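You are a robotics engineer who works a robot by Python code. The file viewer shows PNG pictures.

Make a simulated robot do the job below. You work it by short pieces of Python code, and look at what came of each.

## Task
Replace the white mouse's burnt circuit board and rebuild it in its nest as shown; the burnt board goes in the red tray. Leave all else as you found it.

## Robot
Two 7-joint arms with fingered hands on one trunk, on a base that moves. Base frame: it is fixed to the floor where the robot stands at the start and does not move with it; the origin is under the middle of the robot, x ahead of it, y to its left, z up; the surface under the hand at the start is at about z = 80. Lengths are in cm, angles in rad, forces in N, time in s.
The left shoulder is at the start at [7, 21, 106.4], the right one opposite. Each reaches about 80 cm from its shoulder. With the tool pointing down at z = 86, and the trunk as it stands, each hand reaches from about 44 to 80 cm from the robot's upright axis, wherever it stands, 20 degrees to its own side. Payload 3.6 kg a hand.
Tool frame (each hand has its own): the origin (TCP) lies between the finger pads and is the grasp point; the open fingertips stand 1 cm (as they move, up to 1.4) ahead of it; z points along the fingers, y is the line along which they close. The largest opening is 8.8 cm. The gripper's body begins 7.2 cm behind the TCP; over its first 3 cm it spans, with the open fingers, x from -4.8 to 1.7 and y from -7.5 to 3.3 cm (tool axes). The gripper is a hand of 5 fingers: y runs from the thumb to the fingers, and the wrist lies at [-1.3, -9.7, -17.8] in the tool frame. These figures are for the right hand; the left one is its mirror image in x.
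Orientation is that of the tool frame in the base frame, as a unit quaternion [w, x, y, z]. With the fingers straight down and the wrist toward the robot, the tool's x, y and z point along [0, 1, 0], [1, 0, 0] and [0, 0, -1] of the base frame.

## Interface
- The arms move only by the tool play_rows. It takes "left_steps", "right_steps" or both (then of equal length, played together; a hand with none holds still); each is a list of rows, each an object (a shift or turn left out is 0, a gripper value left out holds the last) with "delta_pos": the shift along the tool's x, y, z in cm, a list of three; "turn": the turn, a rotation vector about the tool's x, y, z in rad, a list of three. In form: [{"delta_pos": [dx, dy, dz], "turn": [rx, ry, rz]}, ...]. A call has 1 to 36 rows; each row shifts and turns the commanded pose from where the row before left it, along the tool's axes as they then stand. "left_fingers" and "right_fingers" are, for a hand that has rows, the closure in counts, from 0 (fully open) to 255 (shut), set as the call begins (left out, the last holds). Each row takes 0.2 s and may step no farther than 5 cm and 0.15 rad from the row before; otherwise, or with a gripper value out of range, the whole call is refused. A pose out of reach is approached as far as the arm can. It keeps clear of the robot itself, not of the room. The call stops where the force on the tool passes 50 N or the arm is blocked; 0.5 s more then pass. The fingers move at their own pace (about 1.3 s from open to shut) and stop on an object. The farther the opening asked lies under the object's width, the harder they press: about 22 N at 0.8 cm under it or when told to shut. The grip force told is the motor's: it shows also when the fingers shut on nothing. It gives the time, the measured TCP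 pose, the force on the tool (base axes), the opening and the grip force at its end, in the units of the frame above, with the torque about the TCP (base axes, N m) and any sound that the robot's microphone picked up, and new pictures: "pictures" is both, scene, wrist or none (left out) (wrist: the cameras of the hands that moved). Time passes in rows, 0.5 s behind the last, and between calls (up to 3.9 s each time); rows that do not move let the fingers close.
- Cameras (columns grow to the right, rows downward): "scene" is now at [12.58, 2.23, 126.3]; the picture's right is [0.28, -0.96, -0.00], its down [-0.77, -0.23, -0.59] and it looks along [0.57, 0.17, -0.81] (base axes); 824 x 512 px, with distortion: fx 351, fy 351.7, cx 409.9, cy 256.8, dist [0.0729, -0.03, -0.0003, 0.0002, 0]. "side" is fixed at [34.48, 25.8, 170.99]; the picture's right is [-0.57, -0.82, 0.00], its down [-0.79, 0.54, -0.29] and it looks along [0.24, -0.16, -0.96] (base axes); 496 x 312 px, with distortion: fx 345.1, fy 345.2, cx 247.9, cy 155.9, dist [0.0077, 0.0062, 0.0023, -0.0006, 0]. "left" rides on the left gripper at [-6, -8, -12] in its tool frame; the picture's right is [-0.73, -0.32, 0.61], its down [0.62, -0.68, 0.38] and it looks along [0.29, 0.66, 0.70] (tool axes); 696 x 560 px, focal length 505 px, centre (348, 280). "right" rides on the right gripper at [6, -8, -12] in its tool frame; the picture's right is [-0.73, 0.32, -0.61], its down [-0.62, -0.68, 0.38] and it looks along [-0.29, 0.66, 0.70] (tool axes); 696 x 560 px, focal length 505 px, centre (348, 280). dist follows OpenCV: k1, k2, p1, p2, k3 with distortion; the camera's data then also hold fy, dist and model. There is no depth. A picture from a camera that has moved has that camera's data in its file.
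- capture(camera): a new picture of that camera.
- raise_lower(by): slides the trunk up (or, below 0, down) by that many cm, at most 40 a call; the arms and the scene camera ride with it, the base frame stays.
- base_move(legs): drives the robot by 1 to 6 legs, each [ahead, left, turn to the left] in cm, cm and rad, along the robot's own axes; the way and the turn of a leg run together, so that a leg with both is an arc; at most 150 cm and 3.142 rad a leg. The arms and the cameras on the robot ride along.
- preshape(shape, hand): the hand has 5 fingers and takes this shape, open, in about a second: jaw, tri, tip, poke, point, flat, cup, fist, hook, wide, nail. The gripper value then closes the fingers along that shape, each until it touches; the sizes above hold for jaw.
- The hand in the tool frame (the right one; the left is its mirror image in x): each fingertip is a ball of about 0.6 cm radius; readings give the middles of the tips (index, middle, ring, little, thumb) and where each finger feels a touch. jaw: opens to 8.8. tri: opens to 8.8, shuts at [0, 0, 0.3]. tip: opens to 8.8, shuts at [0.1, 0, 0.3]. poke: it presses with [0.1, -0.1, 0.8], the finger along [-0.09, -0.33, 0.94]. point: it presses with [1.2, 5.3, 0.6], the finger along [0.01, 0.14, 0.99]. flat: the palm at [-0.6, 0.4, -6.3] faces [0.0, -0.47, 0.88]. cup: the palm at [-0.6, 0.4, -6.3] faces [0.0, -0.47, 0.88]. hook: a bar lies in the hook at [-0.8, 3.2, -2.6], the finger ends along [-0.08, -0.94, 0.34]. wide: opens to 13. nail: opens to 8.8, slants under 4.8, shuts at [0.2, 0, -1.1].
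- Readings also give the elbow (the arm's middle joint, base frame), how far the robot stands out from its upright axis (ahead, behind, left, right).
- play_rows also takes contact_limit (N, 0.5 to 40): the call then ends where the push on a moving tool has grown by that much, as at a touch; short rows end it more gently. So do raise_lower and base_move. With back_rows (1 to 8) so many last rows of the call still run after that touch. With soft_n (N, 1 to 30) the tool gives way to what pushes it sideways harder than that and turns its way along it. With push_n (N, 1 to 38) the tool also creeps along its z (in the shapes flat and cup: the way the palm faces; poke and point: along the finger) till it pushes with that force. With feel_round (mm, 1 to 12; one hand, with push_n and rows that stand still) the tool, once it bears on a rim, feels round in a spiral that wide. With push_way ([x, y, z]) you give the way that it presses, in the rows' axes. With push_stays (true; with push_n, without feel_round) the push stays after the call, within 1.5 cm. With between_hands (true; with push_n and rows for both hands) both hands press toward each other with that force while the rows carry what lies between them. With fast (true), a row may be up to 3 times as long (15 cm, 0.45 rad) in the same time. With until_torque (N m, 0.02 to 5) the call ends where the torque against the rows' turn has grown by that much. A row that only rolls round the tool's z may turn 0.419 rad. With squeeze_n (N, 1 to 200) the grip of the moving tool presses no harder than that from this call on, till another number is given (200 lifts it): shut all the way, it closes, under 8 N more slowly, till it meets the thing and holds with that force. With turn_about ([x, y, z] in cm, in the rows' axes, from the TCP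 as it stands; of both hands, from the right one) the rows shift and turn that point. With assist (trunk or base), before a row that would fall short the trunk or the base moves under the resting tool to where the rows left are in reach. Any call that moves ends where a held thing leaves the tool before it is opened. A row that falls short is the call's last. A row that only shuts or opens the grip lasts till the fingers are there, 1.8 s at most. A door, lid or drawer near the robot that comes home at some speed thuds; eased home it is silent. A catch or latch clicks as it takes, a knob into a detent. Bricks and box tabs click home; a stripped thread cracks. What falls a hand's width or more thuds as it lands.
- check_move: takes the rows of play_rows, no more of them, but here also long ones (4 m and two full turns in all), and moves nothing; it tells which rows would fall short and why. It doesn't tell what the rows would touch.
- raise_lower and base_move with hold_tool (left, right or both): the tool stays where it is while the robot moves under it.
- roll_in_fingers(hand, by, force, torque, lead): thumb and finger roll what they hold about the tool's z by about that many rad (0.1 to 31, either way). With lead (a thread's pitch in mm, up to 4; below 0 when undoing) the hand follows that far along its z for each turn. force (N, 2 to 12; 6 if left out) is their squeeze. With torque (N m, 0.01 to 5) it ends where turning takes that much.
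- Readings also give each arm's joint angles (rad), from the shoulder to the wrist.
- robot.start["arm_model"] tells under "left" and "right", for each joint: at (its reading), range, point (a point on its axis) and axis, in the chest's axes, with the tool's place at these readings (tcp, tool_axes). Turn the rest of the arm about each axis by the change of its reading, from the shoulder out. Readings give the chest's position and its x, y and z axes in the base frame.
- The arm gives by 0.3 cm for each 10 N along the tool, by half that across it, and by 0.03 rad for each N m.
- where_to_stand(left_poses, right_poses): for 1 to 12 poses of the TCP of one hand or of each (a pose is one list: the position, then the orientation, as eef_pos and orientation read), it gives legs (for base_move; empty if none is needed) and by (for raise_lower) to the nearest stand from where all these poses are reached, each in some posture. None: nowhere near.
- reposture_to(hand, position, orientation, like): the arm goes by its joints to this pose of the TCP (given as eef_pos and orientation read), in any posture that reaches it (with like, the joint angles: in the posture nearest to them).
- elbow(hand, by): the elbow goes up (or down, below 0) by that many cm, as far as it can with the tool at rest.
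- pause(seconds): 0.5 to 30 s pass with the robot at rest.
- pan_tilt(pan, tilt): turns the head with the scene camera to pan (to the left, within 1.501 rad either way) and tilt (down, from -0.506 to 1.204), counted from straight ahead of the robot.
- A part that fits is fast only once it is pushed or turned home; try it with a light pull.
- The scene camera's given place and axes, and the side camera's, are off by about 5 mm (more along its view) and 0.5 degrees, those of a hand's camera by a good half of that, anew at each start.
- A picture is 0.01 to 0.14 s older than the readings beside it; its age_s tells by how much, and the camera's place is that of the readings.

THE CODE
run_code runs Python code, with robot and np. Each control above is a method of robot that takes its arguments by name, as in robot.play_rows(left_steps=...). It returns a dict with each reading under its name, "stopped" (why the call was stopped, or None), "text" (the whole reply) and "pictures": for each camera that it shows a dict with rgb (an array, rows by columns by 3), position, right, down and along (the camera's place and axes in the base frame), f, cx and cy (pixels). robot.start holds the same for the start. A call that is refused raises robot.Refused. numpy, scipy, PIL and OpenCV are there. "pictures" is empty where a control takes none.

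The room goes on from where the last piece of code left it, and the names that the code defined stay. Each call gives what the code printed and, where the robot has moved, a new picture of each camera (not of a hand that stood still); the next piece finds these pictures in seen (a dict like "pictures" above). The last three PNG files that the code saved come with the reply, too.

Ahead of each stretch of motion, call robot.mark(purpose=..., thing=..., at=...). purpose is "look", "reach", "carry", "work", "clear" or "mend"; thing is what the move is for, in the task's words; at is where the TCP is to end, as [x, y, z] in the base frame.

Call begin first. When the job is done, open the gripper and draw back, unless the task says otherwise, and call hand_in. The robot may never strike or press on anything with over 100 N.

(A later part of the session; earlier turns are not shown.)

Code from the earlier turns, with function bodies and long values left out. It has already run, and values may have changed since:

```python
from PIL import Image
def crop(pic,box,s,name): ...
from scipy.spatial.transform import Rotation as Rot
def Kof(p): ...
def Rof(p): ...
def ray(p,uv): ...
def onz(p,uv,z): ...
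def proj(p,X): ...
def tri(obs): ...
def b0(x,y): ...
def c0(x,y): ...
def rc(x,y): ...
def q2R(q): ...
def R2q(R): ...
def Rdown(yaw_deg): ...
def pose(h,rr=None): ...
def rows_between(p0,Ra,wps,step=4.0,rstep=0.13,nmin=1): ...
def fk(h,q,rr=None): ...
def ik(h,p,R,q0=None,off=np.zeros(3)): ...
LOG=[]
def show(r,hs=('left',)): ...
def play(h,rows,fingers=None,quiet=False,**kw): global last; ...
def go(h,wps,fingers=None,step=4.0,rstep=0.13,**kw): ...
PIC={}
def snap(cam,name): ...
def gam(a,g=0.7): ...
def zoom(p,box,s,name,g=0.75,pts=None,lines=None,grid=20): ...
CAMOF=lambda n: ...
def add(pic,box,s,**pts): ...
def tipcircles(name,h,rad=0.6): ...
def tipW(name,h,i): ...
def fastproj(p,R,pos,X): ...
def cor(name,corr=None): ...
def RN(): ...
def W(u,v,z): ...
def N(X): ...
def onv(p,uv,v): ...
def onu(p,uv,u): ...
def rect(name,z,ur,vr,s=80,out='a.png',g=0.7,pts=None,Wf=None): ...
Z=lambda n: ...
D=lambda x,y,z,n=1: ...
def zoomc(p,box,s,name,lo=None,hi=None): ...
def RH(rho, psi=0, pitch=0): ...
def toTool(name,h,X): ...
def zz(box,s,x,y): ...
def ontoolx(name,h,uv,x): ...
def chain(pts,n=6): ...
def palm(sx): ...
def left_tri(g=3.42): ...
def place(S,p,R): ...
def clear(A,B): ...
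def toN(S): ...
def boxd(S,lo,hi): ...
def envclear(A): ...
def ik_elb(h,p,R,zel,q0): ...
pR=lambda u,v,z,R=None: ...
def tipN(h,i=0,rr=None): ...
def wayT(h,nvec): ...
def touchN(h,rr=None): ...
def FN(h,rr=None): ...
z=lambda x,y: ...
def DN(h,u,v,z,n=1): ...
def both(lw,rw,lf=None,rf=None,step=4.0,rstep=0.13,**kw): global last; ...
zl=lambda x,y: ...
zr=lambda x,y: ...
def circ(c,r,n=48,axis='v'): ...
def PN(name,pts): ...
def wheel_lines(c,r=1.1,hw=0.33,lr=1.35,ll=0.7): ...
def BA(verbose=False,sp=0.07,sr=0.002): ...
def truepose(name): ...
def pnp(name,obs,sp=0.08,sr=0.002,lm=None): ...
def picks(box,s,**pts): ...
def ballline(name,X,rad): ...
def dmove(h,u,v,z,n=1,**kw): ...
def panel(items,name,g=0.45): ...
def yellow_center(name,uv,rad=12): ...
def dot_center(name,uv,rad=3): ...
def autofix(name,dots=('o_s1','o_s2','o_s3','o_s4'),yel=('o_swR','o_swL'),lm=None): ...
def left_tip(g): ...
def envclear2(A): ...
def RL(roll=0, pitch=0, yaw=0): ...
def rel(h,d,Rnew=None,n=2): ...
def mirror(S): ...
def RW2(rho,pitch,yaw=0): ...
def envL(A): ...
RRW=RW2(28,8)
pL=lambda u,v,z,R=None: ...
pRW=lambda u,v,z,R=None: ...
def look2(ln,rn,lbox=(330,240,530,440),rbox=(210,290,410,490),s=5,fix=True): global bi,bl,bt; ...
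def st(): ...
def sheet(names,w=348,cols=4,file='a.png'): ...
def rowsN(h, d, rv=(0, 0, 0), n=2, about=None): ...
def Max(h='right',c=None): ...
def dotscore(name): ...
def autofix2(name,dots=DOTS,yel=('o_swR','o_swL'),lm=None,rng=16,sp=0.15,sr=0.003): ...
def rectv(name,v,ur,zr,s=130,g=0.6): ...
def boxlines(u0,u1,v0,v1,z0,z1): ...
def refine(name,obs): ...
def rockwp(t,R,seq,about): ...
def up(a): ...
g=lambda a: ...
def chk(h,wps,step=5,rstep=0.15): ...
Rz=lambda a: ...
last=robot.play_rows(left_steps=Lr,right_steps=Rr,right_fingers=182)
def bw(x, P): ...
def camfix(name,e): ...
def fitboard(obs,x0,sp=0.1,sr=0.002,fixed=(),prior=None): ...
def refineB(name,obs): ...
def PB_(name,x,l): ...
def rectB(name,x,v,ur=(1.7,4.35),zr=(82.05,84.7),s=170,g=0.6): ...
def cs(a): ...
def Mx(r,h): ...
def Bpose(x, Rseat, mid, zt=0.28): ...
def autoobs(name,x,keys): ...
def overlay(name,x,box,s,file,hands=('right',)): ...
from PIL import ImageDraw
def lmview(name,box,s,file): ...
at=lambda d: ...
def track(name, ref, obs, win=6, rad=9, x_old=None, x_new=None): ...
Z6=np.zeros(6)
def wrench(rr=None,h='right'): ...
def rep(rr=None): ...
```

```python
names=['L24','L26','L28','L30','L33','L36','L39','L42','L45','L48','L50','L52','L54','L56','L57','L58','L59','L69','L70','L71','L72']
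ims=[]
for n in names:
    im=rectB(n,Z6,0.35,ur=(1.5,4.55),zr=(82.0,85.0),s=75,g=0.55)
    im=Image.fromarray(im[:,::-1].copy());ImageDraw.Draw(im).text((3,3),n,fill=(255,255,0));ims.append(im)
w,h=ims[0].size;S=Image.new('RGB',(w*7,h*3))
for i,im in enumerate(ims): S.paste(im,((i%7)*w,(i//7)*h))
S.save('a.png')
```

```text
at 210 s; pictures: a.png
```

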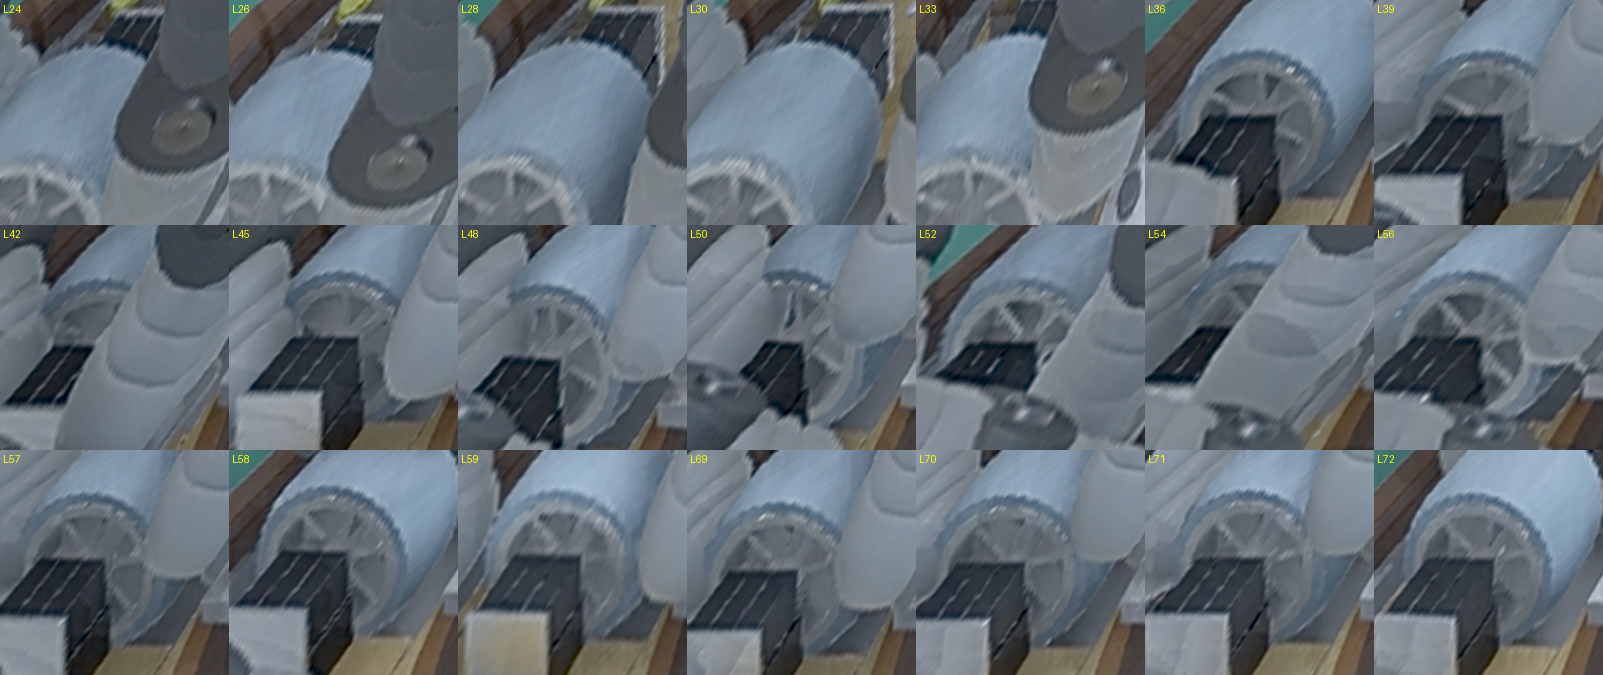

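```python
for i in list(range(66,80))+list(range(84,88))+list(range(89,95)):
    print(i,end=' ');rep(LOG[i])
    R=pose('right',LOG[i])[1];print('     rot vs RRW',np.degrees(Rot.from_matrix(RN().T@R@RRW.T@RN()).as_rotvec()).round(1),LOG[i]['right_fingertips'][0],LOG[i]['right_fingertips'][4])
```

```text
66 F [ 0.6 -0.1  0.4] Mmid [ 3.1 -0.2  3.2] gap 2.0 grip 10.1 I [ 4.39  0.38 83.44] T [ 1.62  0.36 84.02] | touch [(0, [-0.25, -0.04, -0.02]), (4, [0.34, -0.05, -0.21])] | L [ 2.  -1.  12.2] [] None
     rot vs RRW [ 0.  0. -0.] [0.04, 1.45, 0.36] [0.11, -1.37, 0.19]
67 F [ 0.8 -0.6  7.2] Mmid [-1.5 -2.   1.4] gap 1.38 grip 6.5 I [ 3.46 -0.65 84.31] T [ 2.24 -0.79 84.31] | touch [(0, [-0.19, 0.08, -0.73])] | L [ 0.9 -0.  11.9] [] None
     rot vs RRW [ 0.1 -0.  -0.1] [0.23, 0.42, 0.01] [0.03, -0.79, 0.09]
68 F [ 0.   0.  -0.4] Mmid [-2.3 -3.5 -3. ] gap 2.77 grip 0.0 I [ 4.86  0.77 83.14] T [ 0.78  0.71 83.94] | touch [] | L [-0.1 -0.4 11.7] [] None
     rot vs RRW [-0.1  0.1  0. ] [-0.07, 2.02, 0.38] [-0.02, -2.13, 0.16]
69 F [1.6 3.6 0. ] Mmid [2.3 0.6 1.3] gap 1.69 grip 8.2 I [ 4.19  1.01 83.58] T [ 1.89  1.1  83.99] | touch [(0, [0.07, -0.4, 0.23]), (4, [0.05, -0.26, -0.07])] | L [-0.1 -2.3 12.7] [] None
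     rot vs RRW [-0.1 -0.1  0.1] [0.13, 1.13, 0.27] [0.26, -1.2, 0.23]
70 F [ 1.7 16.8  4.3] Mmid [ 0.8 -3.5 11.8] gap 1.23 grip 0.2 I [ 4.02  0.68 83.67] T [ 1.86  0.8  84.14] | touch [(0, [0.09, -0.34, -0.01]), (4, [0.15, -0.34, -0.16])] | L [-1.4 -3.5 12.5] [] None
     rot vs RRW [0.3 0.  0.3] [0.19, 1.09, 0.25] [0.38, -1.11, 0.17]
71 F [ 2.1 21.   5.7] Mmid [-1.5 -3.9 31.3] gap 1.0 grip 1.2 I [ 4.25  0.83 83.39] T [ 1.58  0.4  83.95] | touch [(0, [-0.0, -0.31, 0.33]), (4, [0.64, -0.0, -0.2])] | L [1.2 2.3 8. ] [] None
     rot vs RRW [ 0.3 -0.1  0.8] [0.33, 1.34, 0.54] [0.08, -1.39, 0.19]
72 F [-2.   4.   3.6] Mmid [-4.4 -1.2  0.5] gap 1.04 grip 0.3 I [ 4.22  0.81 83.42] T [ 1.64  0.46 83.92] | touch [(0, [0.11, -0.01, -0.13]), (4, [0.4, -0.06, -0.19])] | L [ 3.3  7.1 11.9] [] None
     rot vs RRW [0.1 0.1 7.1] [0.07, 1.04, 0.4] [0.11, -1.61, 0.27]
73 F [-1.8  2.7  3.4] Mmid [-7.9  0.1  1.2] gap 1.04 grip 0.9 I [ 4.23  0.82 83.42] T [ 1.6   0.37 83.87] | touch [(0, [0.02, -0.05, -0.12]), (4, [0.49, 0.05, -0.11])] | L [ 3.   9.1 13.7] [] None
     rot vs RRW [0.2 0.1 7. ] [0.07, 1.04, 0.4] [-0.01, -1.66, 0.27]
74 F [ 1.5 24.3  4.1] Mmid [ 3.2 -5.  37.1] gap 0.98 grip 0.1 I [ 4.24  0.64 83.25] T [ 1.41 -0.05 83.78] | touch [(0, [-0.03, -0.3, 0.14]), (4, [0.58, 0.01, -0.18])] | L [-1.9  2.6 12.4] [] None
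     rot vs RRW [ 0.5 -0.3  5. ] [0.32, 1.6, 0.56] [0.0, -1.33, 0.23]
75 F [ 0.8 34.5  4.9] Mmid [-4.9 -3.3 41.1] gap 0.81 grip 21.9 I [ 3.87  0.68 83.42] T [ 1.7   0.11 83.89] | touch [(0, [0.22, -0.38, 0.27]), (4, [0.26, -0.09, -0.21])] | L [ 0.3  0.7 10.8] [] None
     rot vs RRW [ 0.5 -0.1  5.4] [0.4, 1.25, 0.45] [0.16, -1.01, 0.13]
76 F [-2.2 19.8  4.1] Mmid [-2.2 -0.3 23.3] gap 0.74 grip 21.8 I [ 3.79  0.61 83.55] T [ 1.78  0.07 84.04] | touch [(0, [0.2, -0.24, 0.23]), (4, [0.31, -0.08, -0.24])] | L [ 2.2  4.2 12.6] [] None
     rot vs RRW [ 0.3  0.2 16.5] [0.21, 1.09, 0.37] [0.34, -1.04, 0.23]
77 F [-1.9 18.3  4. ] Mmid [-4.2  1.4 21.4] gap 0.74 grip 21.7 I [ 3.78  0.62 83.56] T [ 1.77  0.08 84.04] | touch [(0, [0.2, -0.23, 0.29]), (4, [0.23, -0.08, -0.17])] | L [ 3.2  2.8 16.6] [] None
     rot vs RRW [ 0.3  0.  16.4] [0.21, 1.09, 0.37] [0.34, -1.04, 0.23]
78 F [-1.7 17.3 -5.6] Mmid [-7.4  3.7 12.9] gap 0.73 grip 22.5 I [ 3.81  0.66 83.56] T [ 1.95  0.1  84.02] | touch [(0, [0.05, -0.29, 0.33]), (4, [0.29, 0.07, -0.22])] | L [ 2.5  2.3 20.3] [] None
     rot vs RRW [ 0.3  0.2 16.4] [0.21, 1.09, 0.37] [0.29, -0.9, 0.21]
79 F [3.9 0.8 8.3] Mmid [ 0.8 -3.6  3.4] gap 0.58 grip 22.2 I [ 3.49  0.62 84.11] T [ 2.85  0.83 84.64] | touch [(0, [-0.19, 0.33, -0.37]), (4, [-0.2, 0.11, -0.22])] | L [ 4.2  5.2 19.9] [] None
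     rot vs RRW [ 0.3 -0.1 15.7] [0.05, 0.51, 0.21] [0.59, -0.11, -0.01]
84 F [-0.1 -1.4  0.2] Mmid [ 1.5 -0.8  0.1] gap 2.09 grip 0.1 I [ 4.63  0.94 83.48] T [ 1.44  0.9  83.69] | touch [(4, [-0.35, 0.14, -0.68])] | L [-1.2  3.6 12.5] [] None
     rot vs RRW [-0.3 -4.9  0.4] [-0.01, 1.67, 0.28] [-0.01, -1.53, 0.24]
85 F [ 0.8 10.8  3.3] Mmid [ 1.1 -6.2  3.8] gap 1.51 grip 8.7 I [ 4.21  0.8  83.33] T [ 2.12  0.94 83.78] | touch [(0, [0.05, -0.09, -0.14]), (4, [0.1, -0.47, 0.18])] | L [2.1 2.  8.7] [] None
     rot vs RRW [-0.  -5.1  0.5] [0.22, 1.12, 0.35] [0.52, -0.99, 0.12]
86 F [ 0.7 18.7  3.9] Mmid [-4.9  1.4 -8.9] gap 0.82 grip 0.8 I [ 4.56  0.61 83.19] T [ 1.89  0.96 83.85] | touch [(0, [-0.38, -0.23, 0.11]), (4, [0.17, -0.59, 0.0])] | L [ 3.   0.1 11. ] [] None
     rot vs RRW [ 0.3 -4.9  5.4] [0.16, 1.5, 0.48] [0.93, -1.16, 0.31]
87 F [1.3 4.2 0.4] Mmid [-5.4  0.6  2.2] gap 1.08 grip 0.3 I [ 4.41  0.77 83.11] T [ 1.79  0.91 83.62] | touch [(0, [-0.28, -0.33, 0.04]), (4, [0.24, -0.51, 0.06])] | L [-0.3  2.2 11.8] [] None
     rot vs RRW [-0.2 -4.8  0.3] [-0.05, 1.38, 0.48] [0.26, -1.26, 0.23]
89 F [ 1.  -0.2  0.4] Mmid [-2.7 -2.3 -1.9] gap 1.35 grip 20.3 I [ 4.64  0.24 83.22] T [ 1.8   0.13 83.81] | touch [(0, [-0.29, -0.03, 0.01]), (4, [0.35, -0.06, -0.16])] | L [-5.   6.3 13.2] [] None
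     rot vs RRW [-0.3  0.2  0.3] [0.04, 1.52, 0.39] [0.03, -1.38, 0.19]
90 F [  5.  -10.3   9.3] Mmid [-4.8 -9.8 -5. ] gap 1.39 grip 19.7 I [ 4.64  0.6  83.25] T [ 1.71  0.36 83.77] | touch [(0, [-0.3, -0.1, -0.1]), (4, [0.37, -0.13, -0.1])] | L [-7.9 10.9 12.6] [] None
     rot vs RRW [-0.4  0.1 -0.1] [0.07, 1.65, 0.43] [-0.1, -1.32, 0.23]
91 F [ 3.8 -1.6  3.9] Mmid [ 6.5 -1.5  1.7] gap 1.39 grip 19.9 I [ 4.34  0.25 83.4 ] T [ 1.67  0.09 83.85] | touch [(0, [-0.14, 0.05, -0.09]), (4, [0.41, 0.05, -0.04])] | L [-8.8  9.1 14.1] [] None
     rot vs RRW [-0.3  0.2  0.2] [0.06, 1.46, 0.38] [-0.04, -1.25, 0.25]
92 F [0.1 0.4 3.5] Mmid [-0.9 -4.9  2. ] gap 1.4 grip 20.5 I [ 4.41  0.19 83.21] T [ 1.73  0.15 83.78] | touch [(0, [-0.28, -0.05, 0.0]), (4, [0.3, -0.07, -0.23])] | L [0.2 0.2 0. ] [] None
     rot vs RRW [-0.2  0.4  0.4] [0.06, 1.46, 0.38] [0.12, -1.28, 0.22]
93 F [3.  1.9 2.6] Mmid [4.3 1.8 1.3] gap 1.39 grip 20.2 I [ 4.4   0.1  83.48] T [ 1.72 -0.11 84.03] | touch [(0, [-0.3, -0.04, 0.01]), (4, [0.24, 0.18, -0.09])] | L [-0.2  0.6 24.7] [] None
     rot vs RRW [-0.2  0.3  0.2] [0.06, 1.46, 0.38] [-0.05, -1.27, 0.15]
94 F [ 1.5 -2.1  1.5] Mmid [-1.9  2.1 -1.7] gap 0.03 grip 4.8 I [ 3.87 -0.5  84.47] T [ 2.62 -0.6  84.61] | touch [(0, [0.02, 0.29, -0.48]), (4, [0.1, 0.39, -0.28])] | L [-5.2  3.4 24.7] [] stopped in row 3 (right hand): the held thing left the tool; the commanded pose is now the measured one
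     rot vs RRW [-0.2  0.1 -0.1] [0.08, 0.69, 0.41] [-0.03, -0.57, 0.39]
at 210 s; pictures: none, as the robot has not moved
```

```python
RC=RW2(28,4)
t,R=pose('right');print(N(t).round(2))
robot.mark(purpose='mend',thing='scroll wheel (hook it behind its rim)',at=pRW(3.05,0.95,83.65,RC).tolist())
go('right',[(pRW(3.1,-1.2,84.1,RC),RC,3),(pRW(3.05,0.2,83.85,RC),RC,2),(pRW(3.05,0.95,83.68,RC),RC,2)],fingers=180,squeeze_n=10,quiet=True);rep()
snap('left','L73');snap('right','R72')
overlay('L73',Z6,(330,250,530,450),5,'a.png');overlay('R72',Z6,(240,300,440,500),5,'b.png')
```

```text
[ 3.42 -1.2  84.01]
F [-0.2 -1.4  1.1] Mmid [-4.3  2.   3.8] gap 2.9 grip 1.3 I [ 4.74  1.04 83.32] T [ 0.87  0.9  83.64] | touch [(4, [-0.15, 0.04, -0.65])] | L [-6.3  1.7 12.8] [] None
at 212 s; pictures: scene, right, side, a.png, b.png
```

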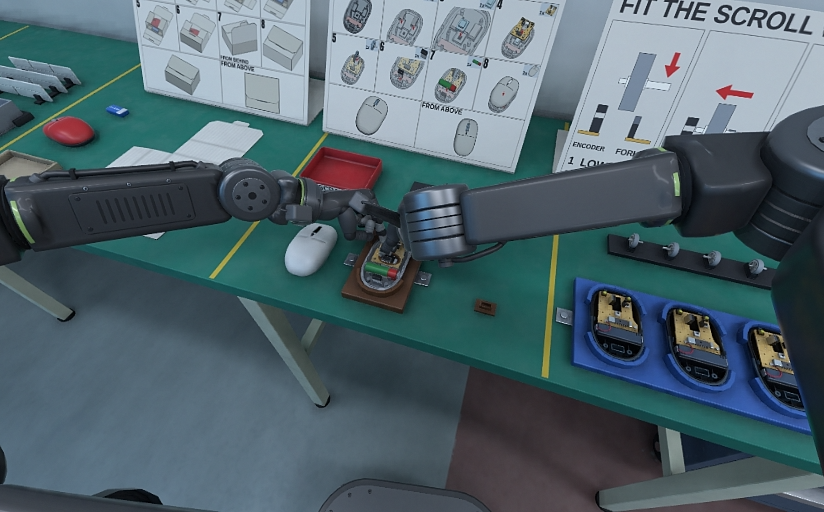

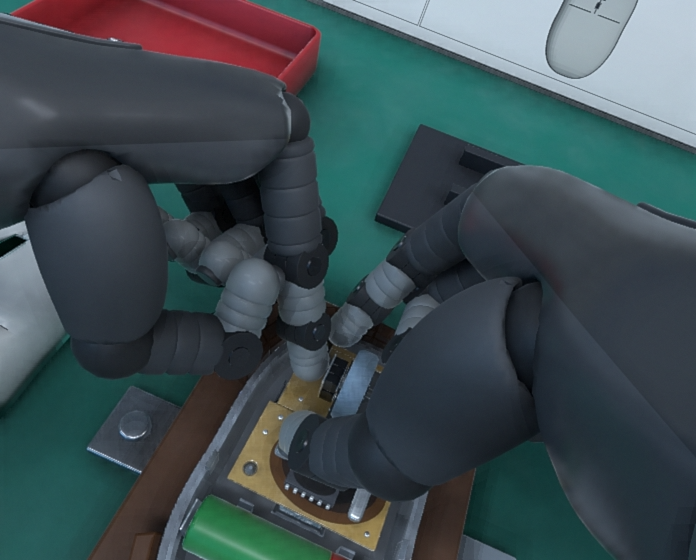

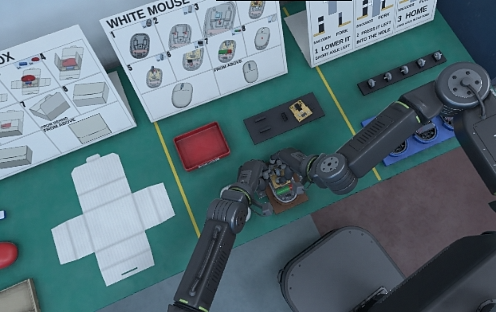

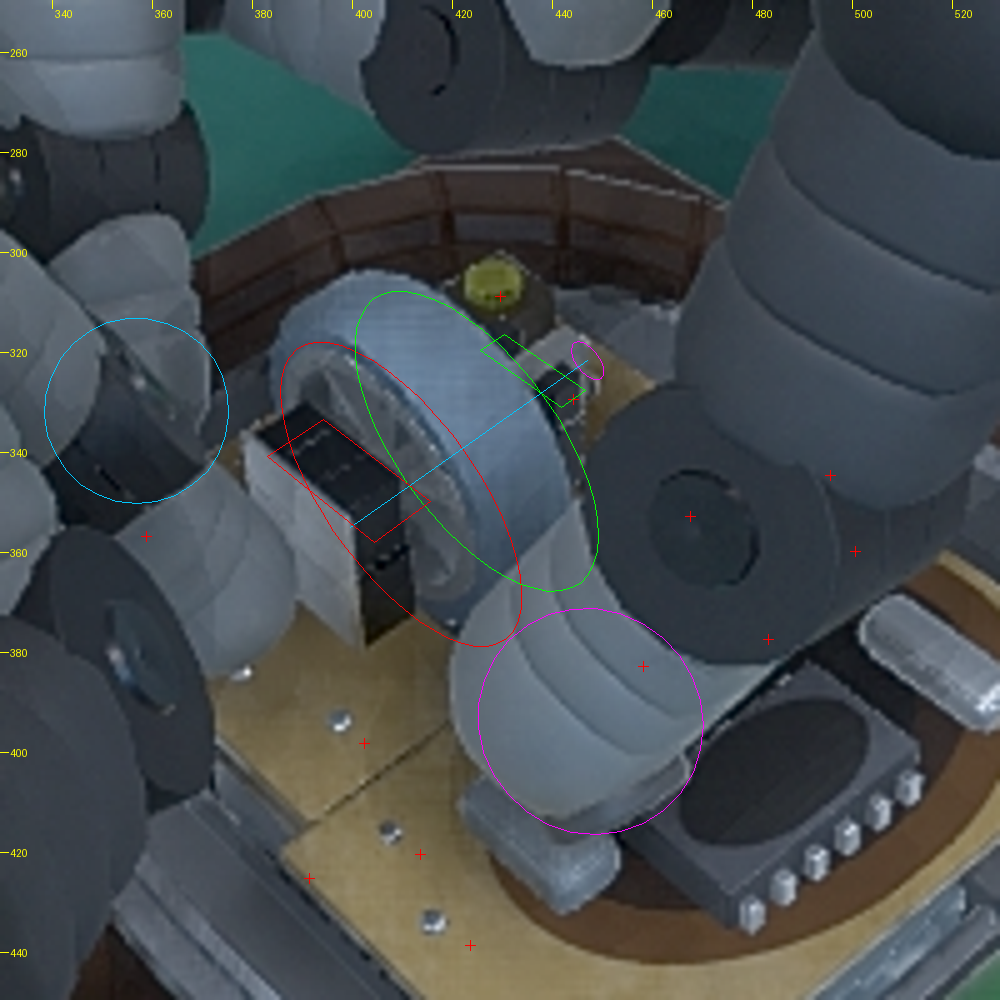

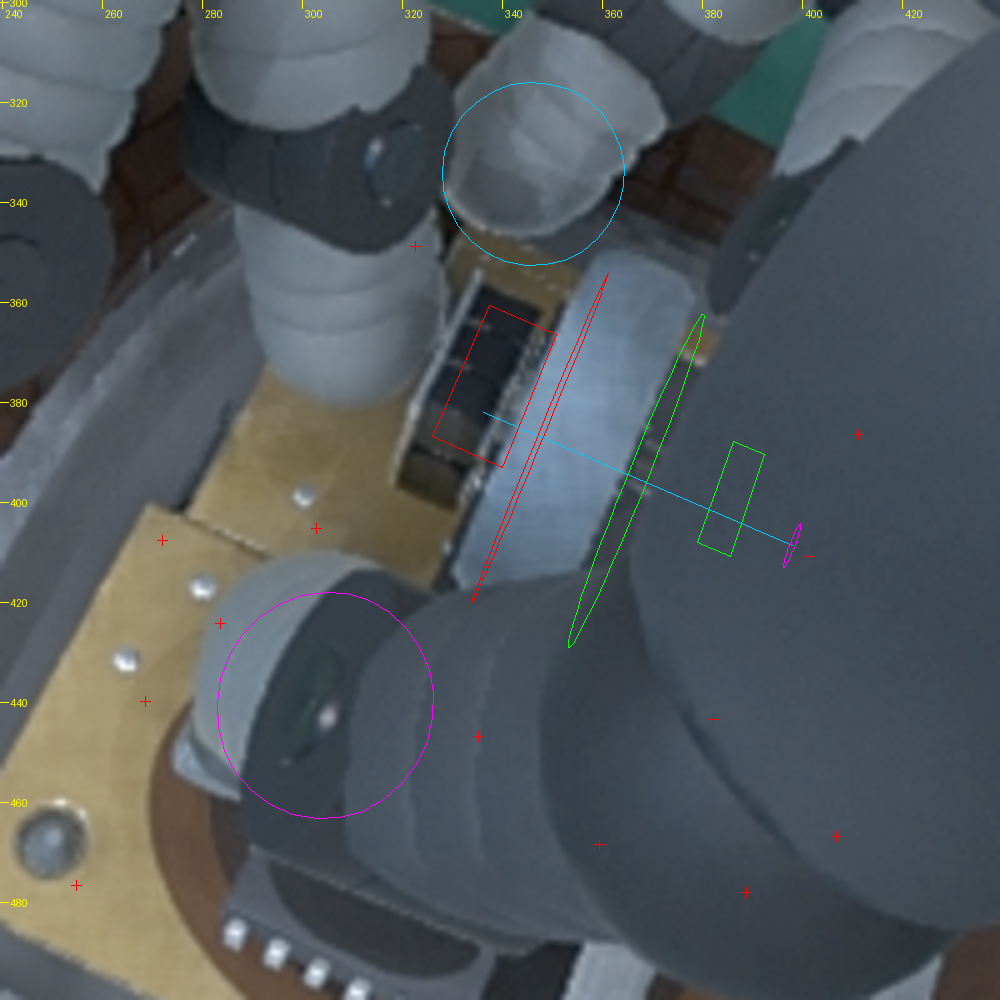

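```python
play('right',DN('right',0.15,0.05,0.0,1)+Z(3),236,squeeze_n=12,quiet=True);rep()
print(last['right_fingertips'])
snap('left','L74');snap('right','R73')
zoom(PIC['L74'],(330,250,530,450),5,'a.png');zoom(PIC['R73'],(240,300,440,500),5,'b.png')
```

```text
F [ 2.3 -1.6  1.5] Mmid [-3.9 -7.3 -4.2] gap 2.11 grip 12.1 I [ 4.38  1.28 83.4 ] T [ 2.27  1.29 83.76] | touch [(0, [0.02, 0.06, -0.67]), (4, [0.45, -0.23, -0.05])] | L [-6.3  1.2 13.3] [] None
[[0.1, 1.27, 0.23], [-0.67, -0.34, -4.82], [-2.12, -0.57, -5.31], [-3.0, -0.72, -5.7], [0.21, -0.86, 0.04]]
at 214 s; pictures: scene, right, side, a.png, b.png
```

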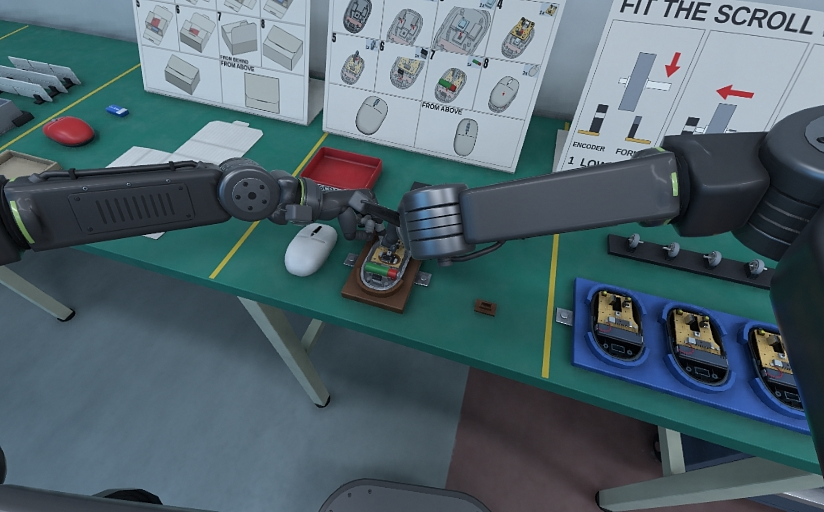

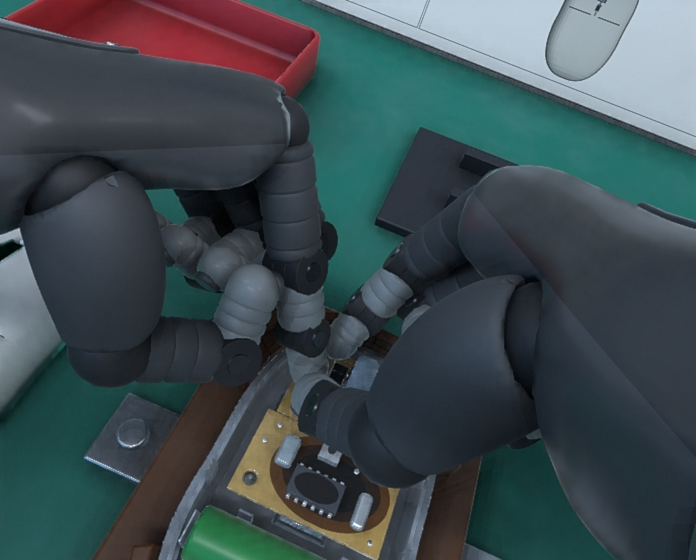

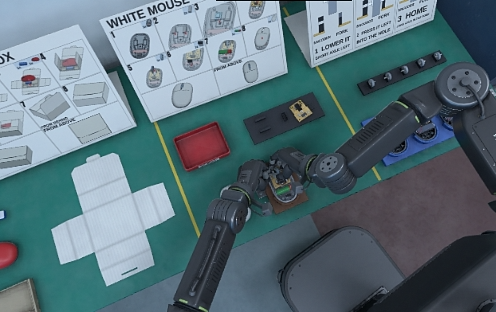

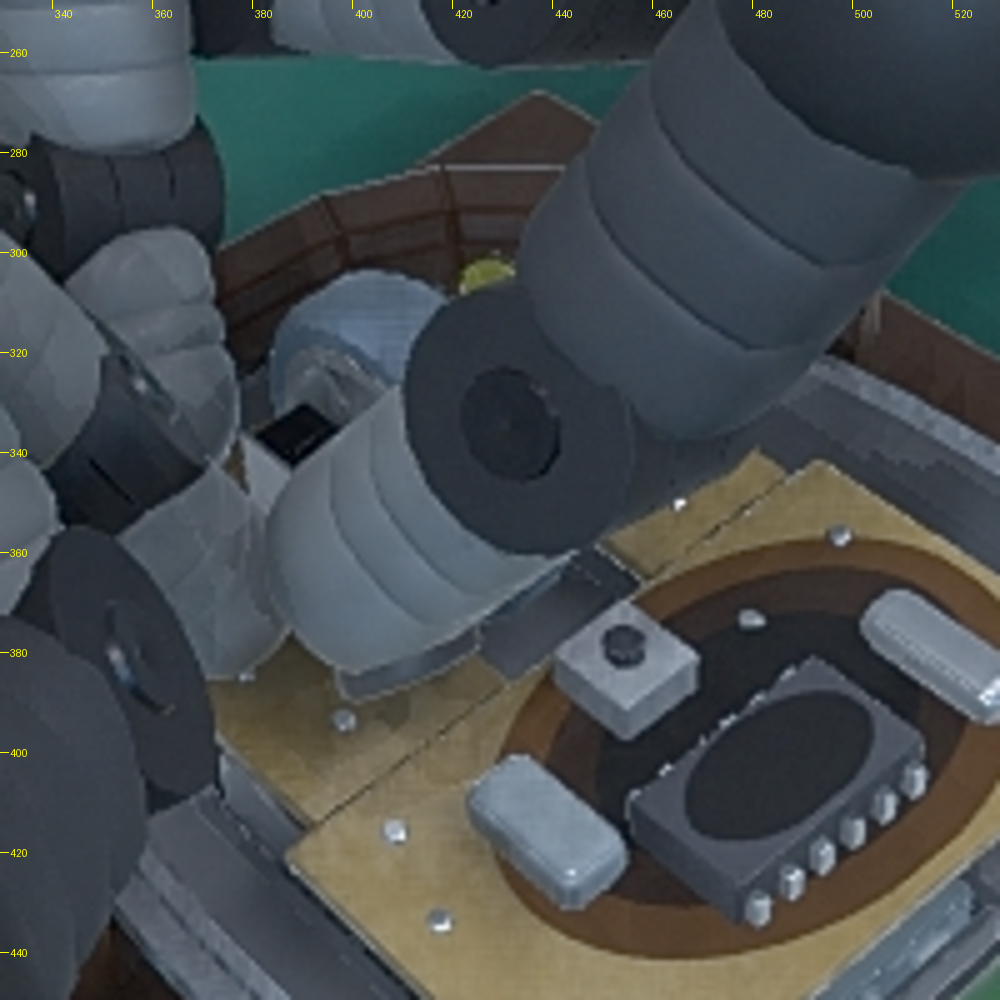

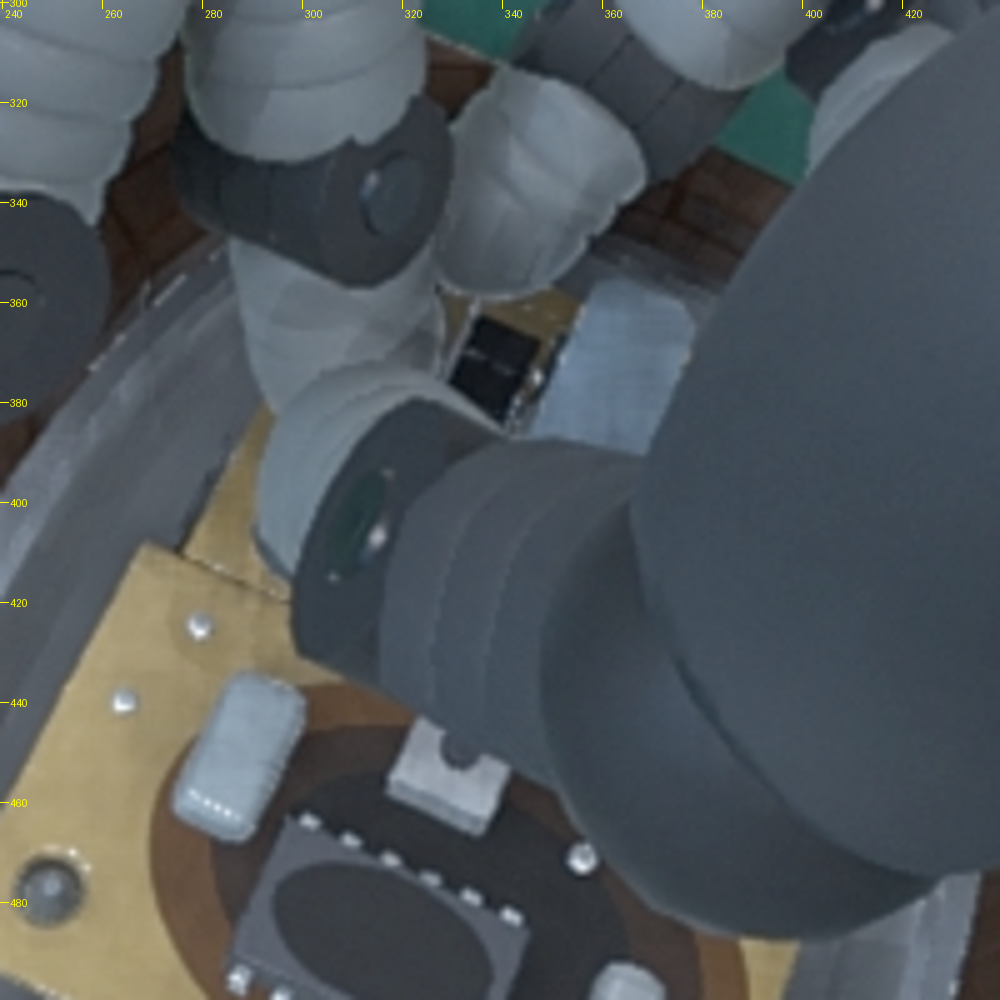

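```python
def pullstep(dv,psi=0,du=0,dz=0,pit=0,fingers=None,n=2,**kw):
    zt=RN().T@pose('right')[1][:,2]
    rv=-psi*zt+np.array([0,pit,0])
    about=tipN('right',0) if pit==0 else (tipN('right',0)+tipN('right',4))/2
    play('right',rowsN('right',(du,dv,dz),rv,n,about=about)+Z(2),fingers,quiet=True,**kw);rep();print('    tips',last['right_fingertips'][0],last['right_fingertips'][4])
robot.mark(purpose='work',thing='scroll wheel (pull it out of the burnt board)',at=W(3.1,0.1,83.8).tolist())
pullstep(-0.6,0,0,0.1)
snap('left','L75');snap('right','R74')
zoom(PIC['L75'],(330,250,530,450),5,'a.png');zoom(PIC['R74'],(240,300,440,500),5,'b.png')
```

```text
F [0.4 5.5 1.6] Mmid [-0.7  0.1  4. ] gap 1.36 grip 12.0 I [ 4.16  0.96 83.64] T [ 2.45  1.13 83.98] | touch [(0, [-0.18, -0.05, 0.02]), (4, [0.36, -0.12, -0.14])] | L [-5.9 -0.8 13.6] [] None
    tips [0.05, 0.91, 0.16] [0.31, -0.82, 0.05]
at 215 s; pictures: scene, right, side, a.png, b.png
```

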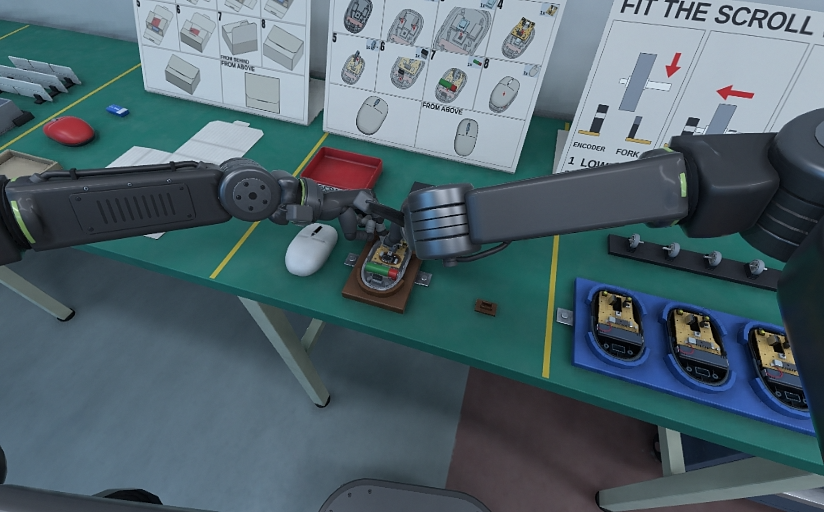

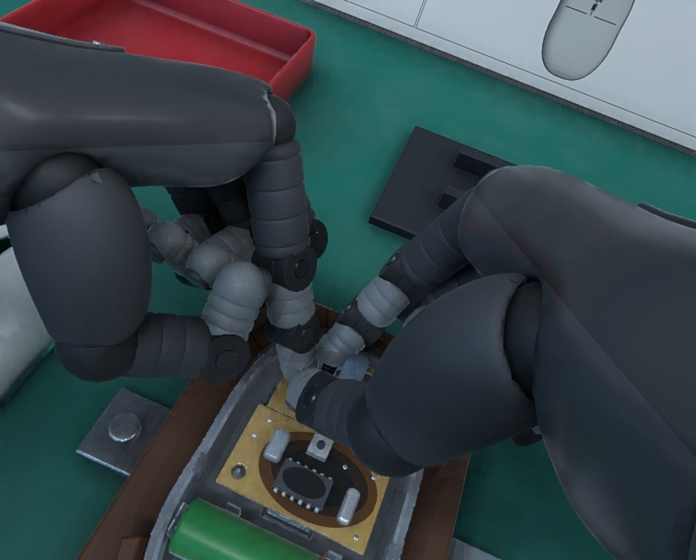

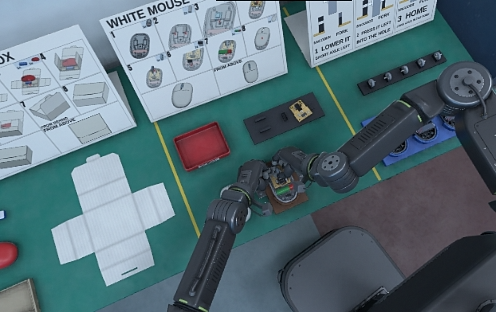

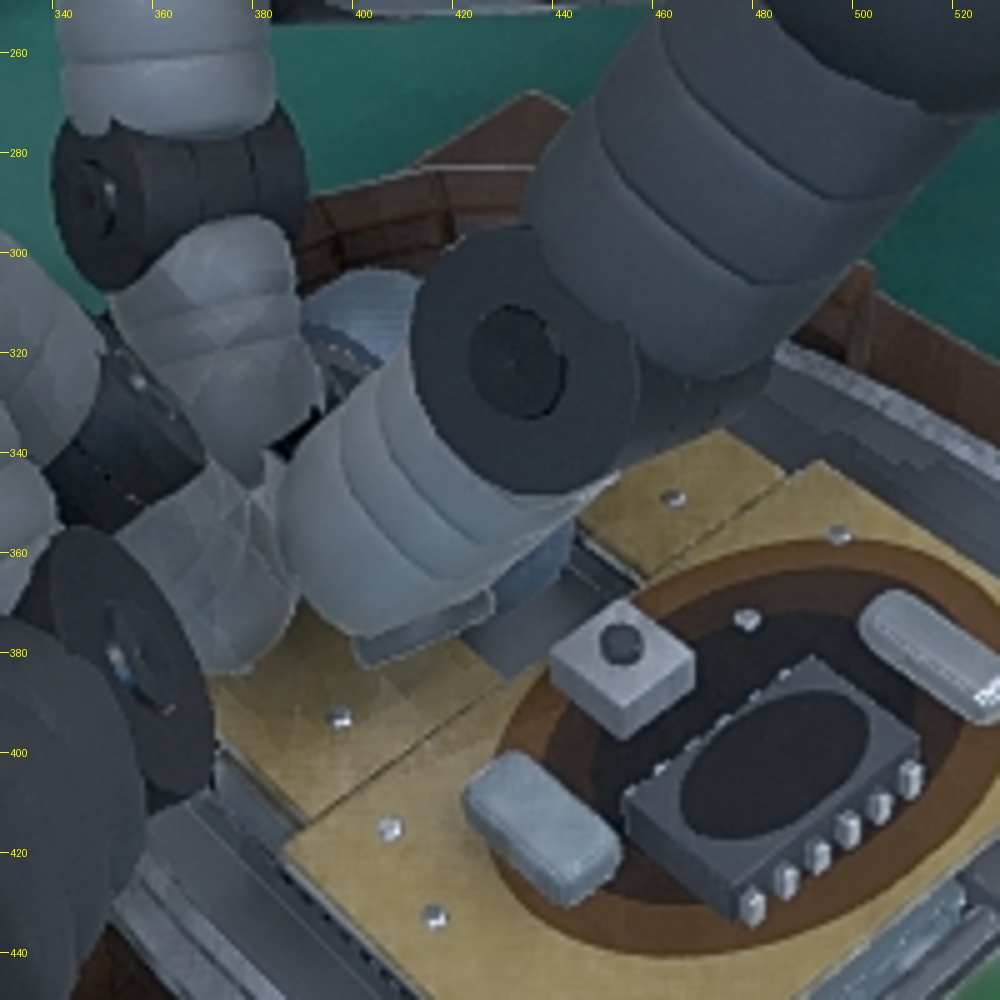

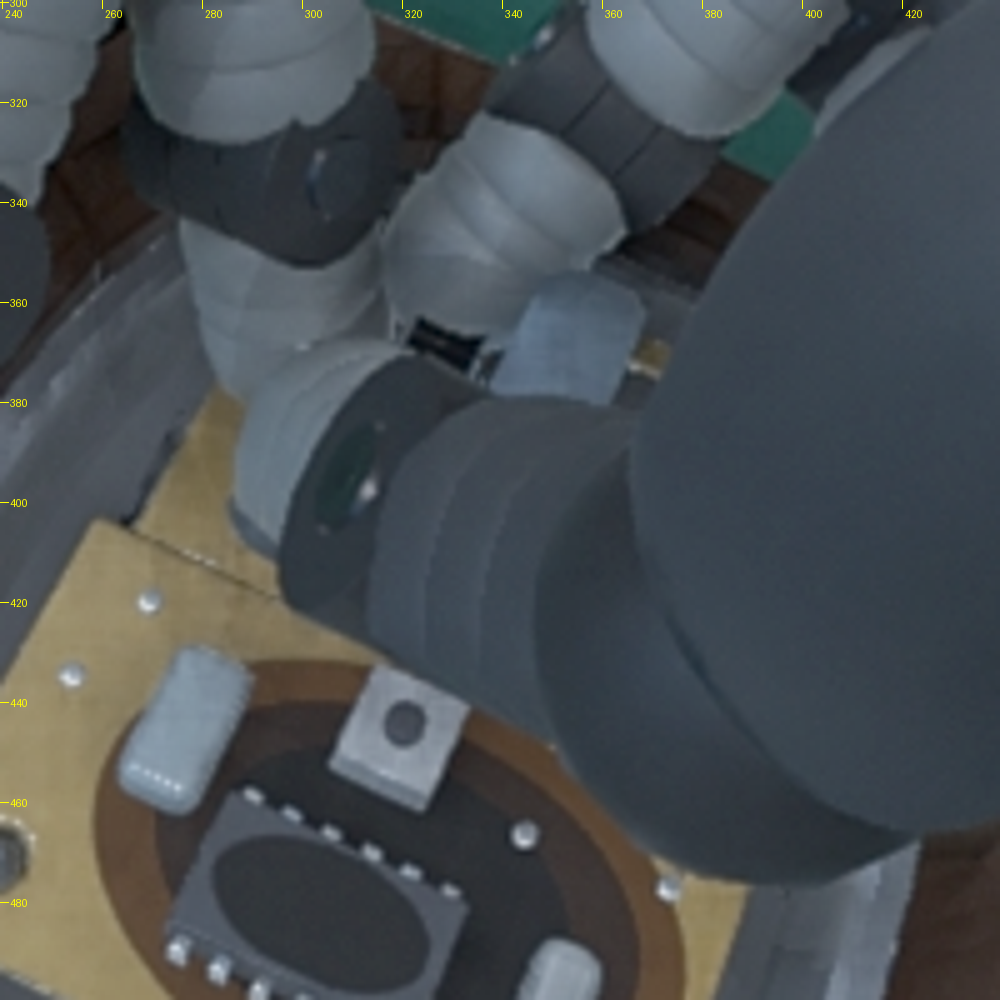

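```python
pullstep(-0.3,3,0,-0.12,fingers=255,squeeze_n=5)
snap('left','L76');snap('right','R75')
zoom(PIC['L76'],(330,250,530,450),5,'a.png');zoom(PIC['R75'],(240,300,440,500),5,'b.png')
```

```text
F [ 1.2 10.1  4.5] Mmid [-2.6  1.1  7.4] gap 0.95 grip 5.5 I [ 4.07  0.79 83.64] T [ 2.17  0.9  83.98] | touch [(0, [-0.02, -0.32, 0.2]), (4, [0.2, -0.27, -0.02])] | L [-6.2 -2.  13.7] [] None
    tips [0.08, 0.97, 0.28] [0.37, -0.94, 0.15]
at 216 s; pictures: scene, right, side, a.png, b.png
```

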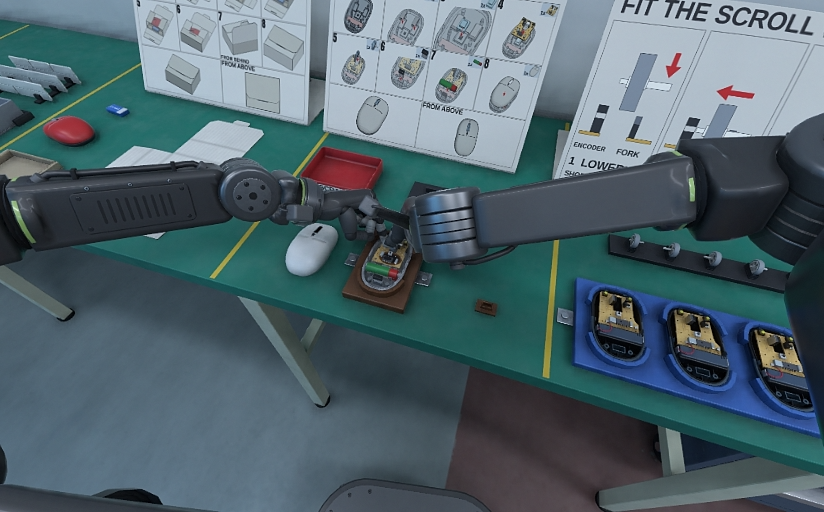

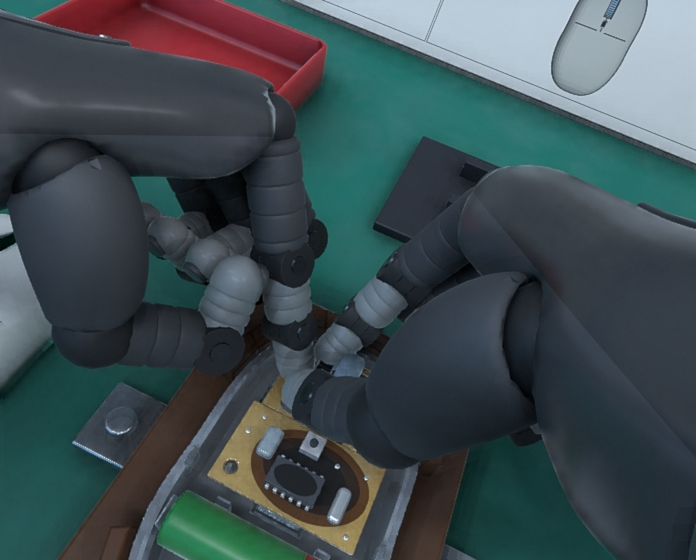

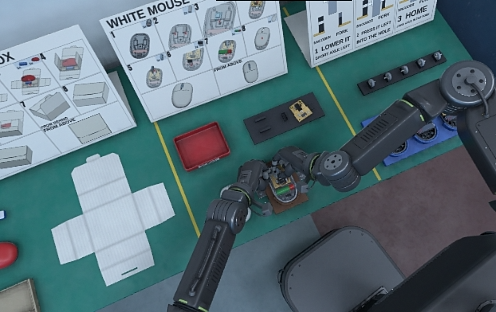

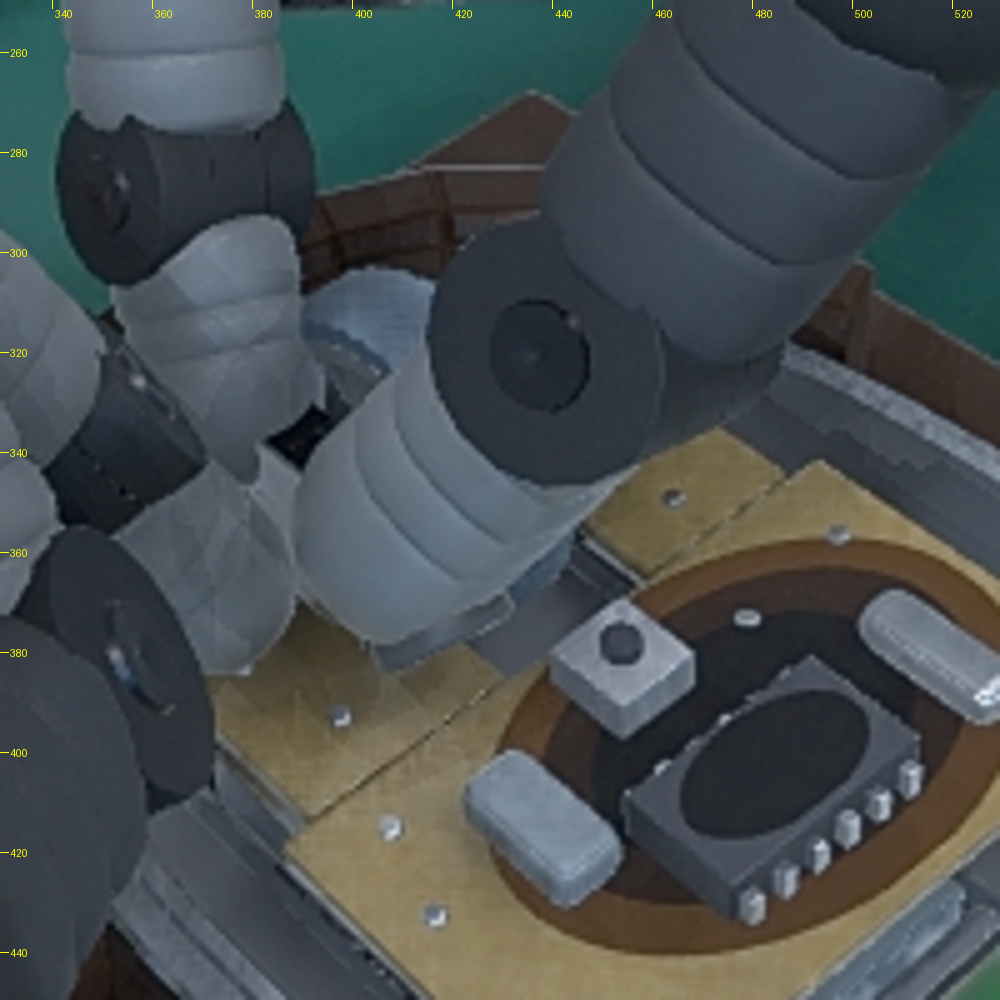

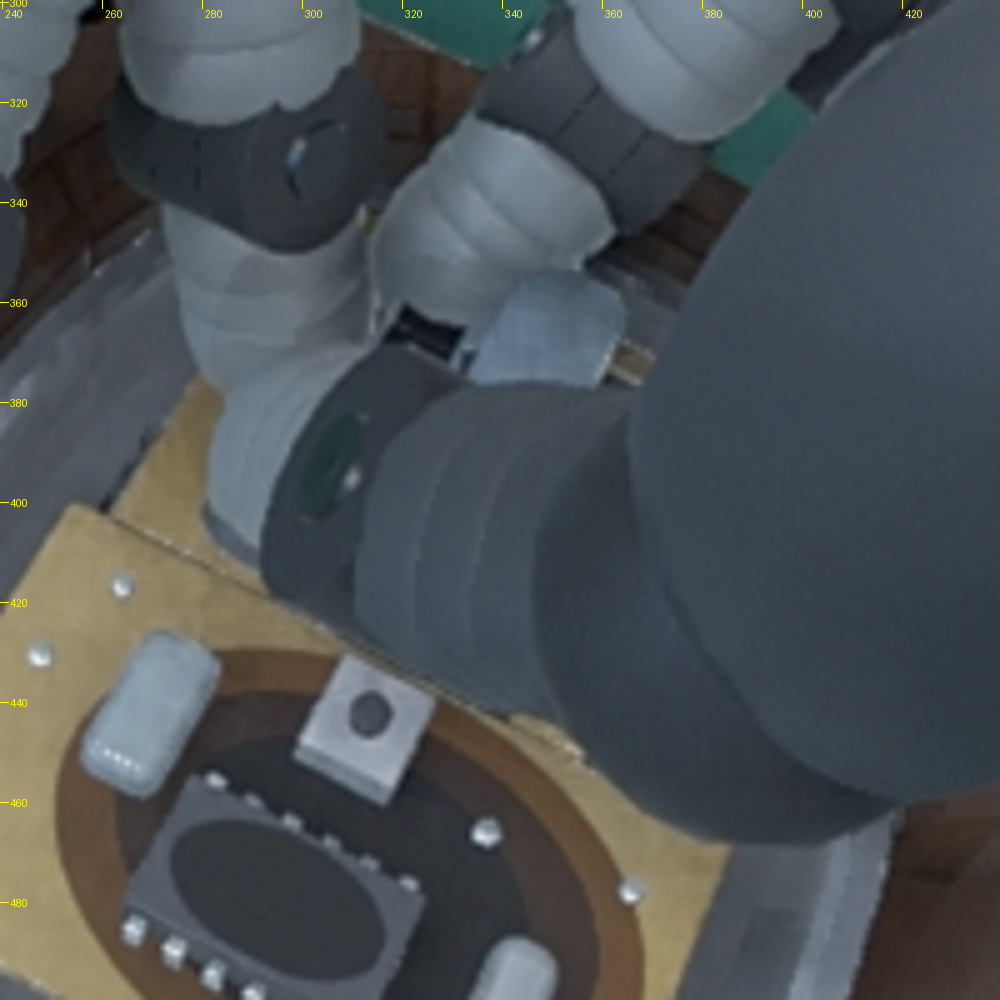

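```python
pullstep(-0.5,10,0.0,0.0,n=3,squeeze_n=6)
snap('left','L77');snap('right','R76')
zoom(PIC['L77'],(330,250,530,450),5,'a.png');zoom(PIC['R76'],(240,300,440,500),5,'b.png')
```

```text
F [ 0.7 21.4  4.1] Mmid [-3.4 -1.8  5.3] gap 0.9 grip 6.2 I [ 4.01  0.92 83.53] T [ 2.3   0.88 84.05] | touch [(0, [0.11, -0.35, 0.32]), (4, [0.01, -0.4, 0.0])] | L [-6.4 -4.4 14.7] [] None
    tips [0.23, 1.11, 0.45] [0.78, -0.55, 0.09]
at 217 s; pictures: scene, right, side, a.png, b.png
```

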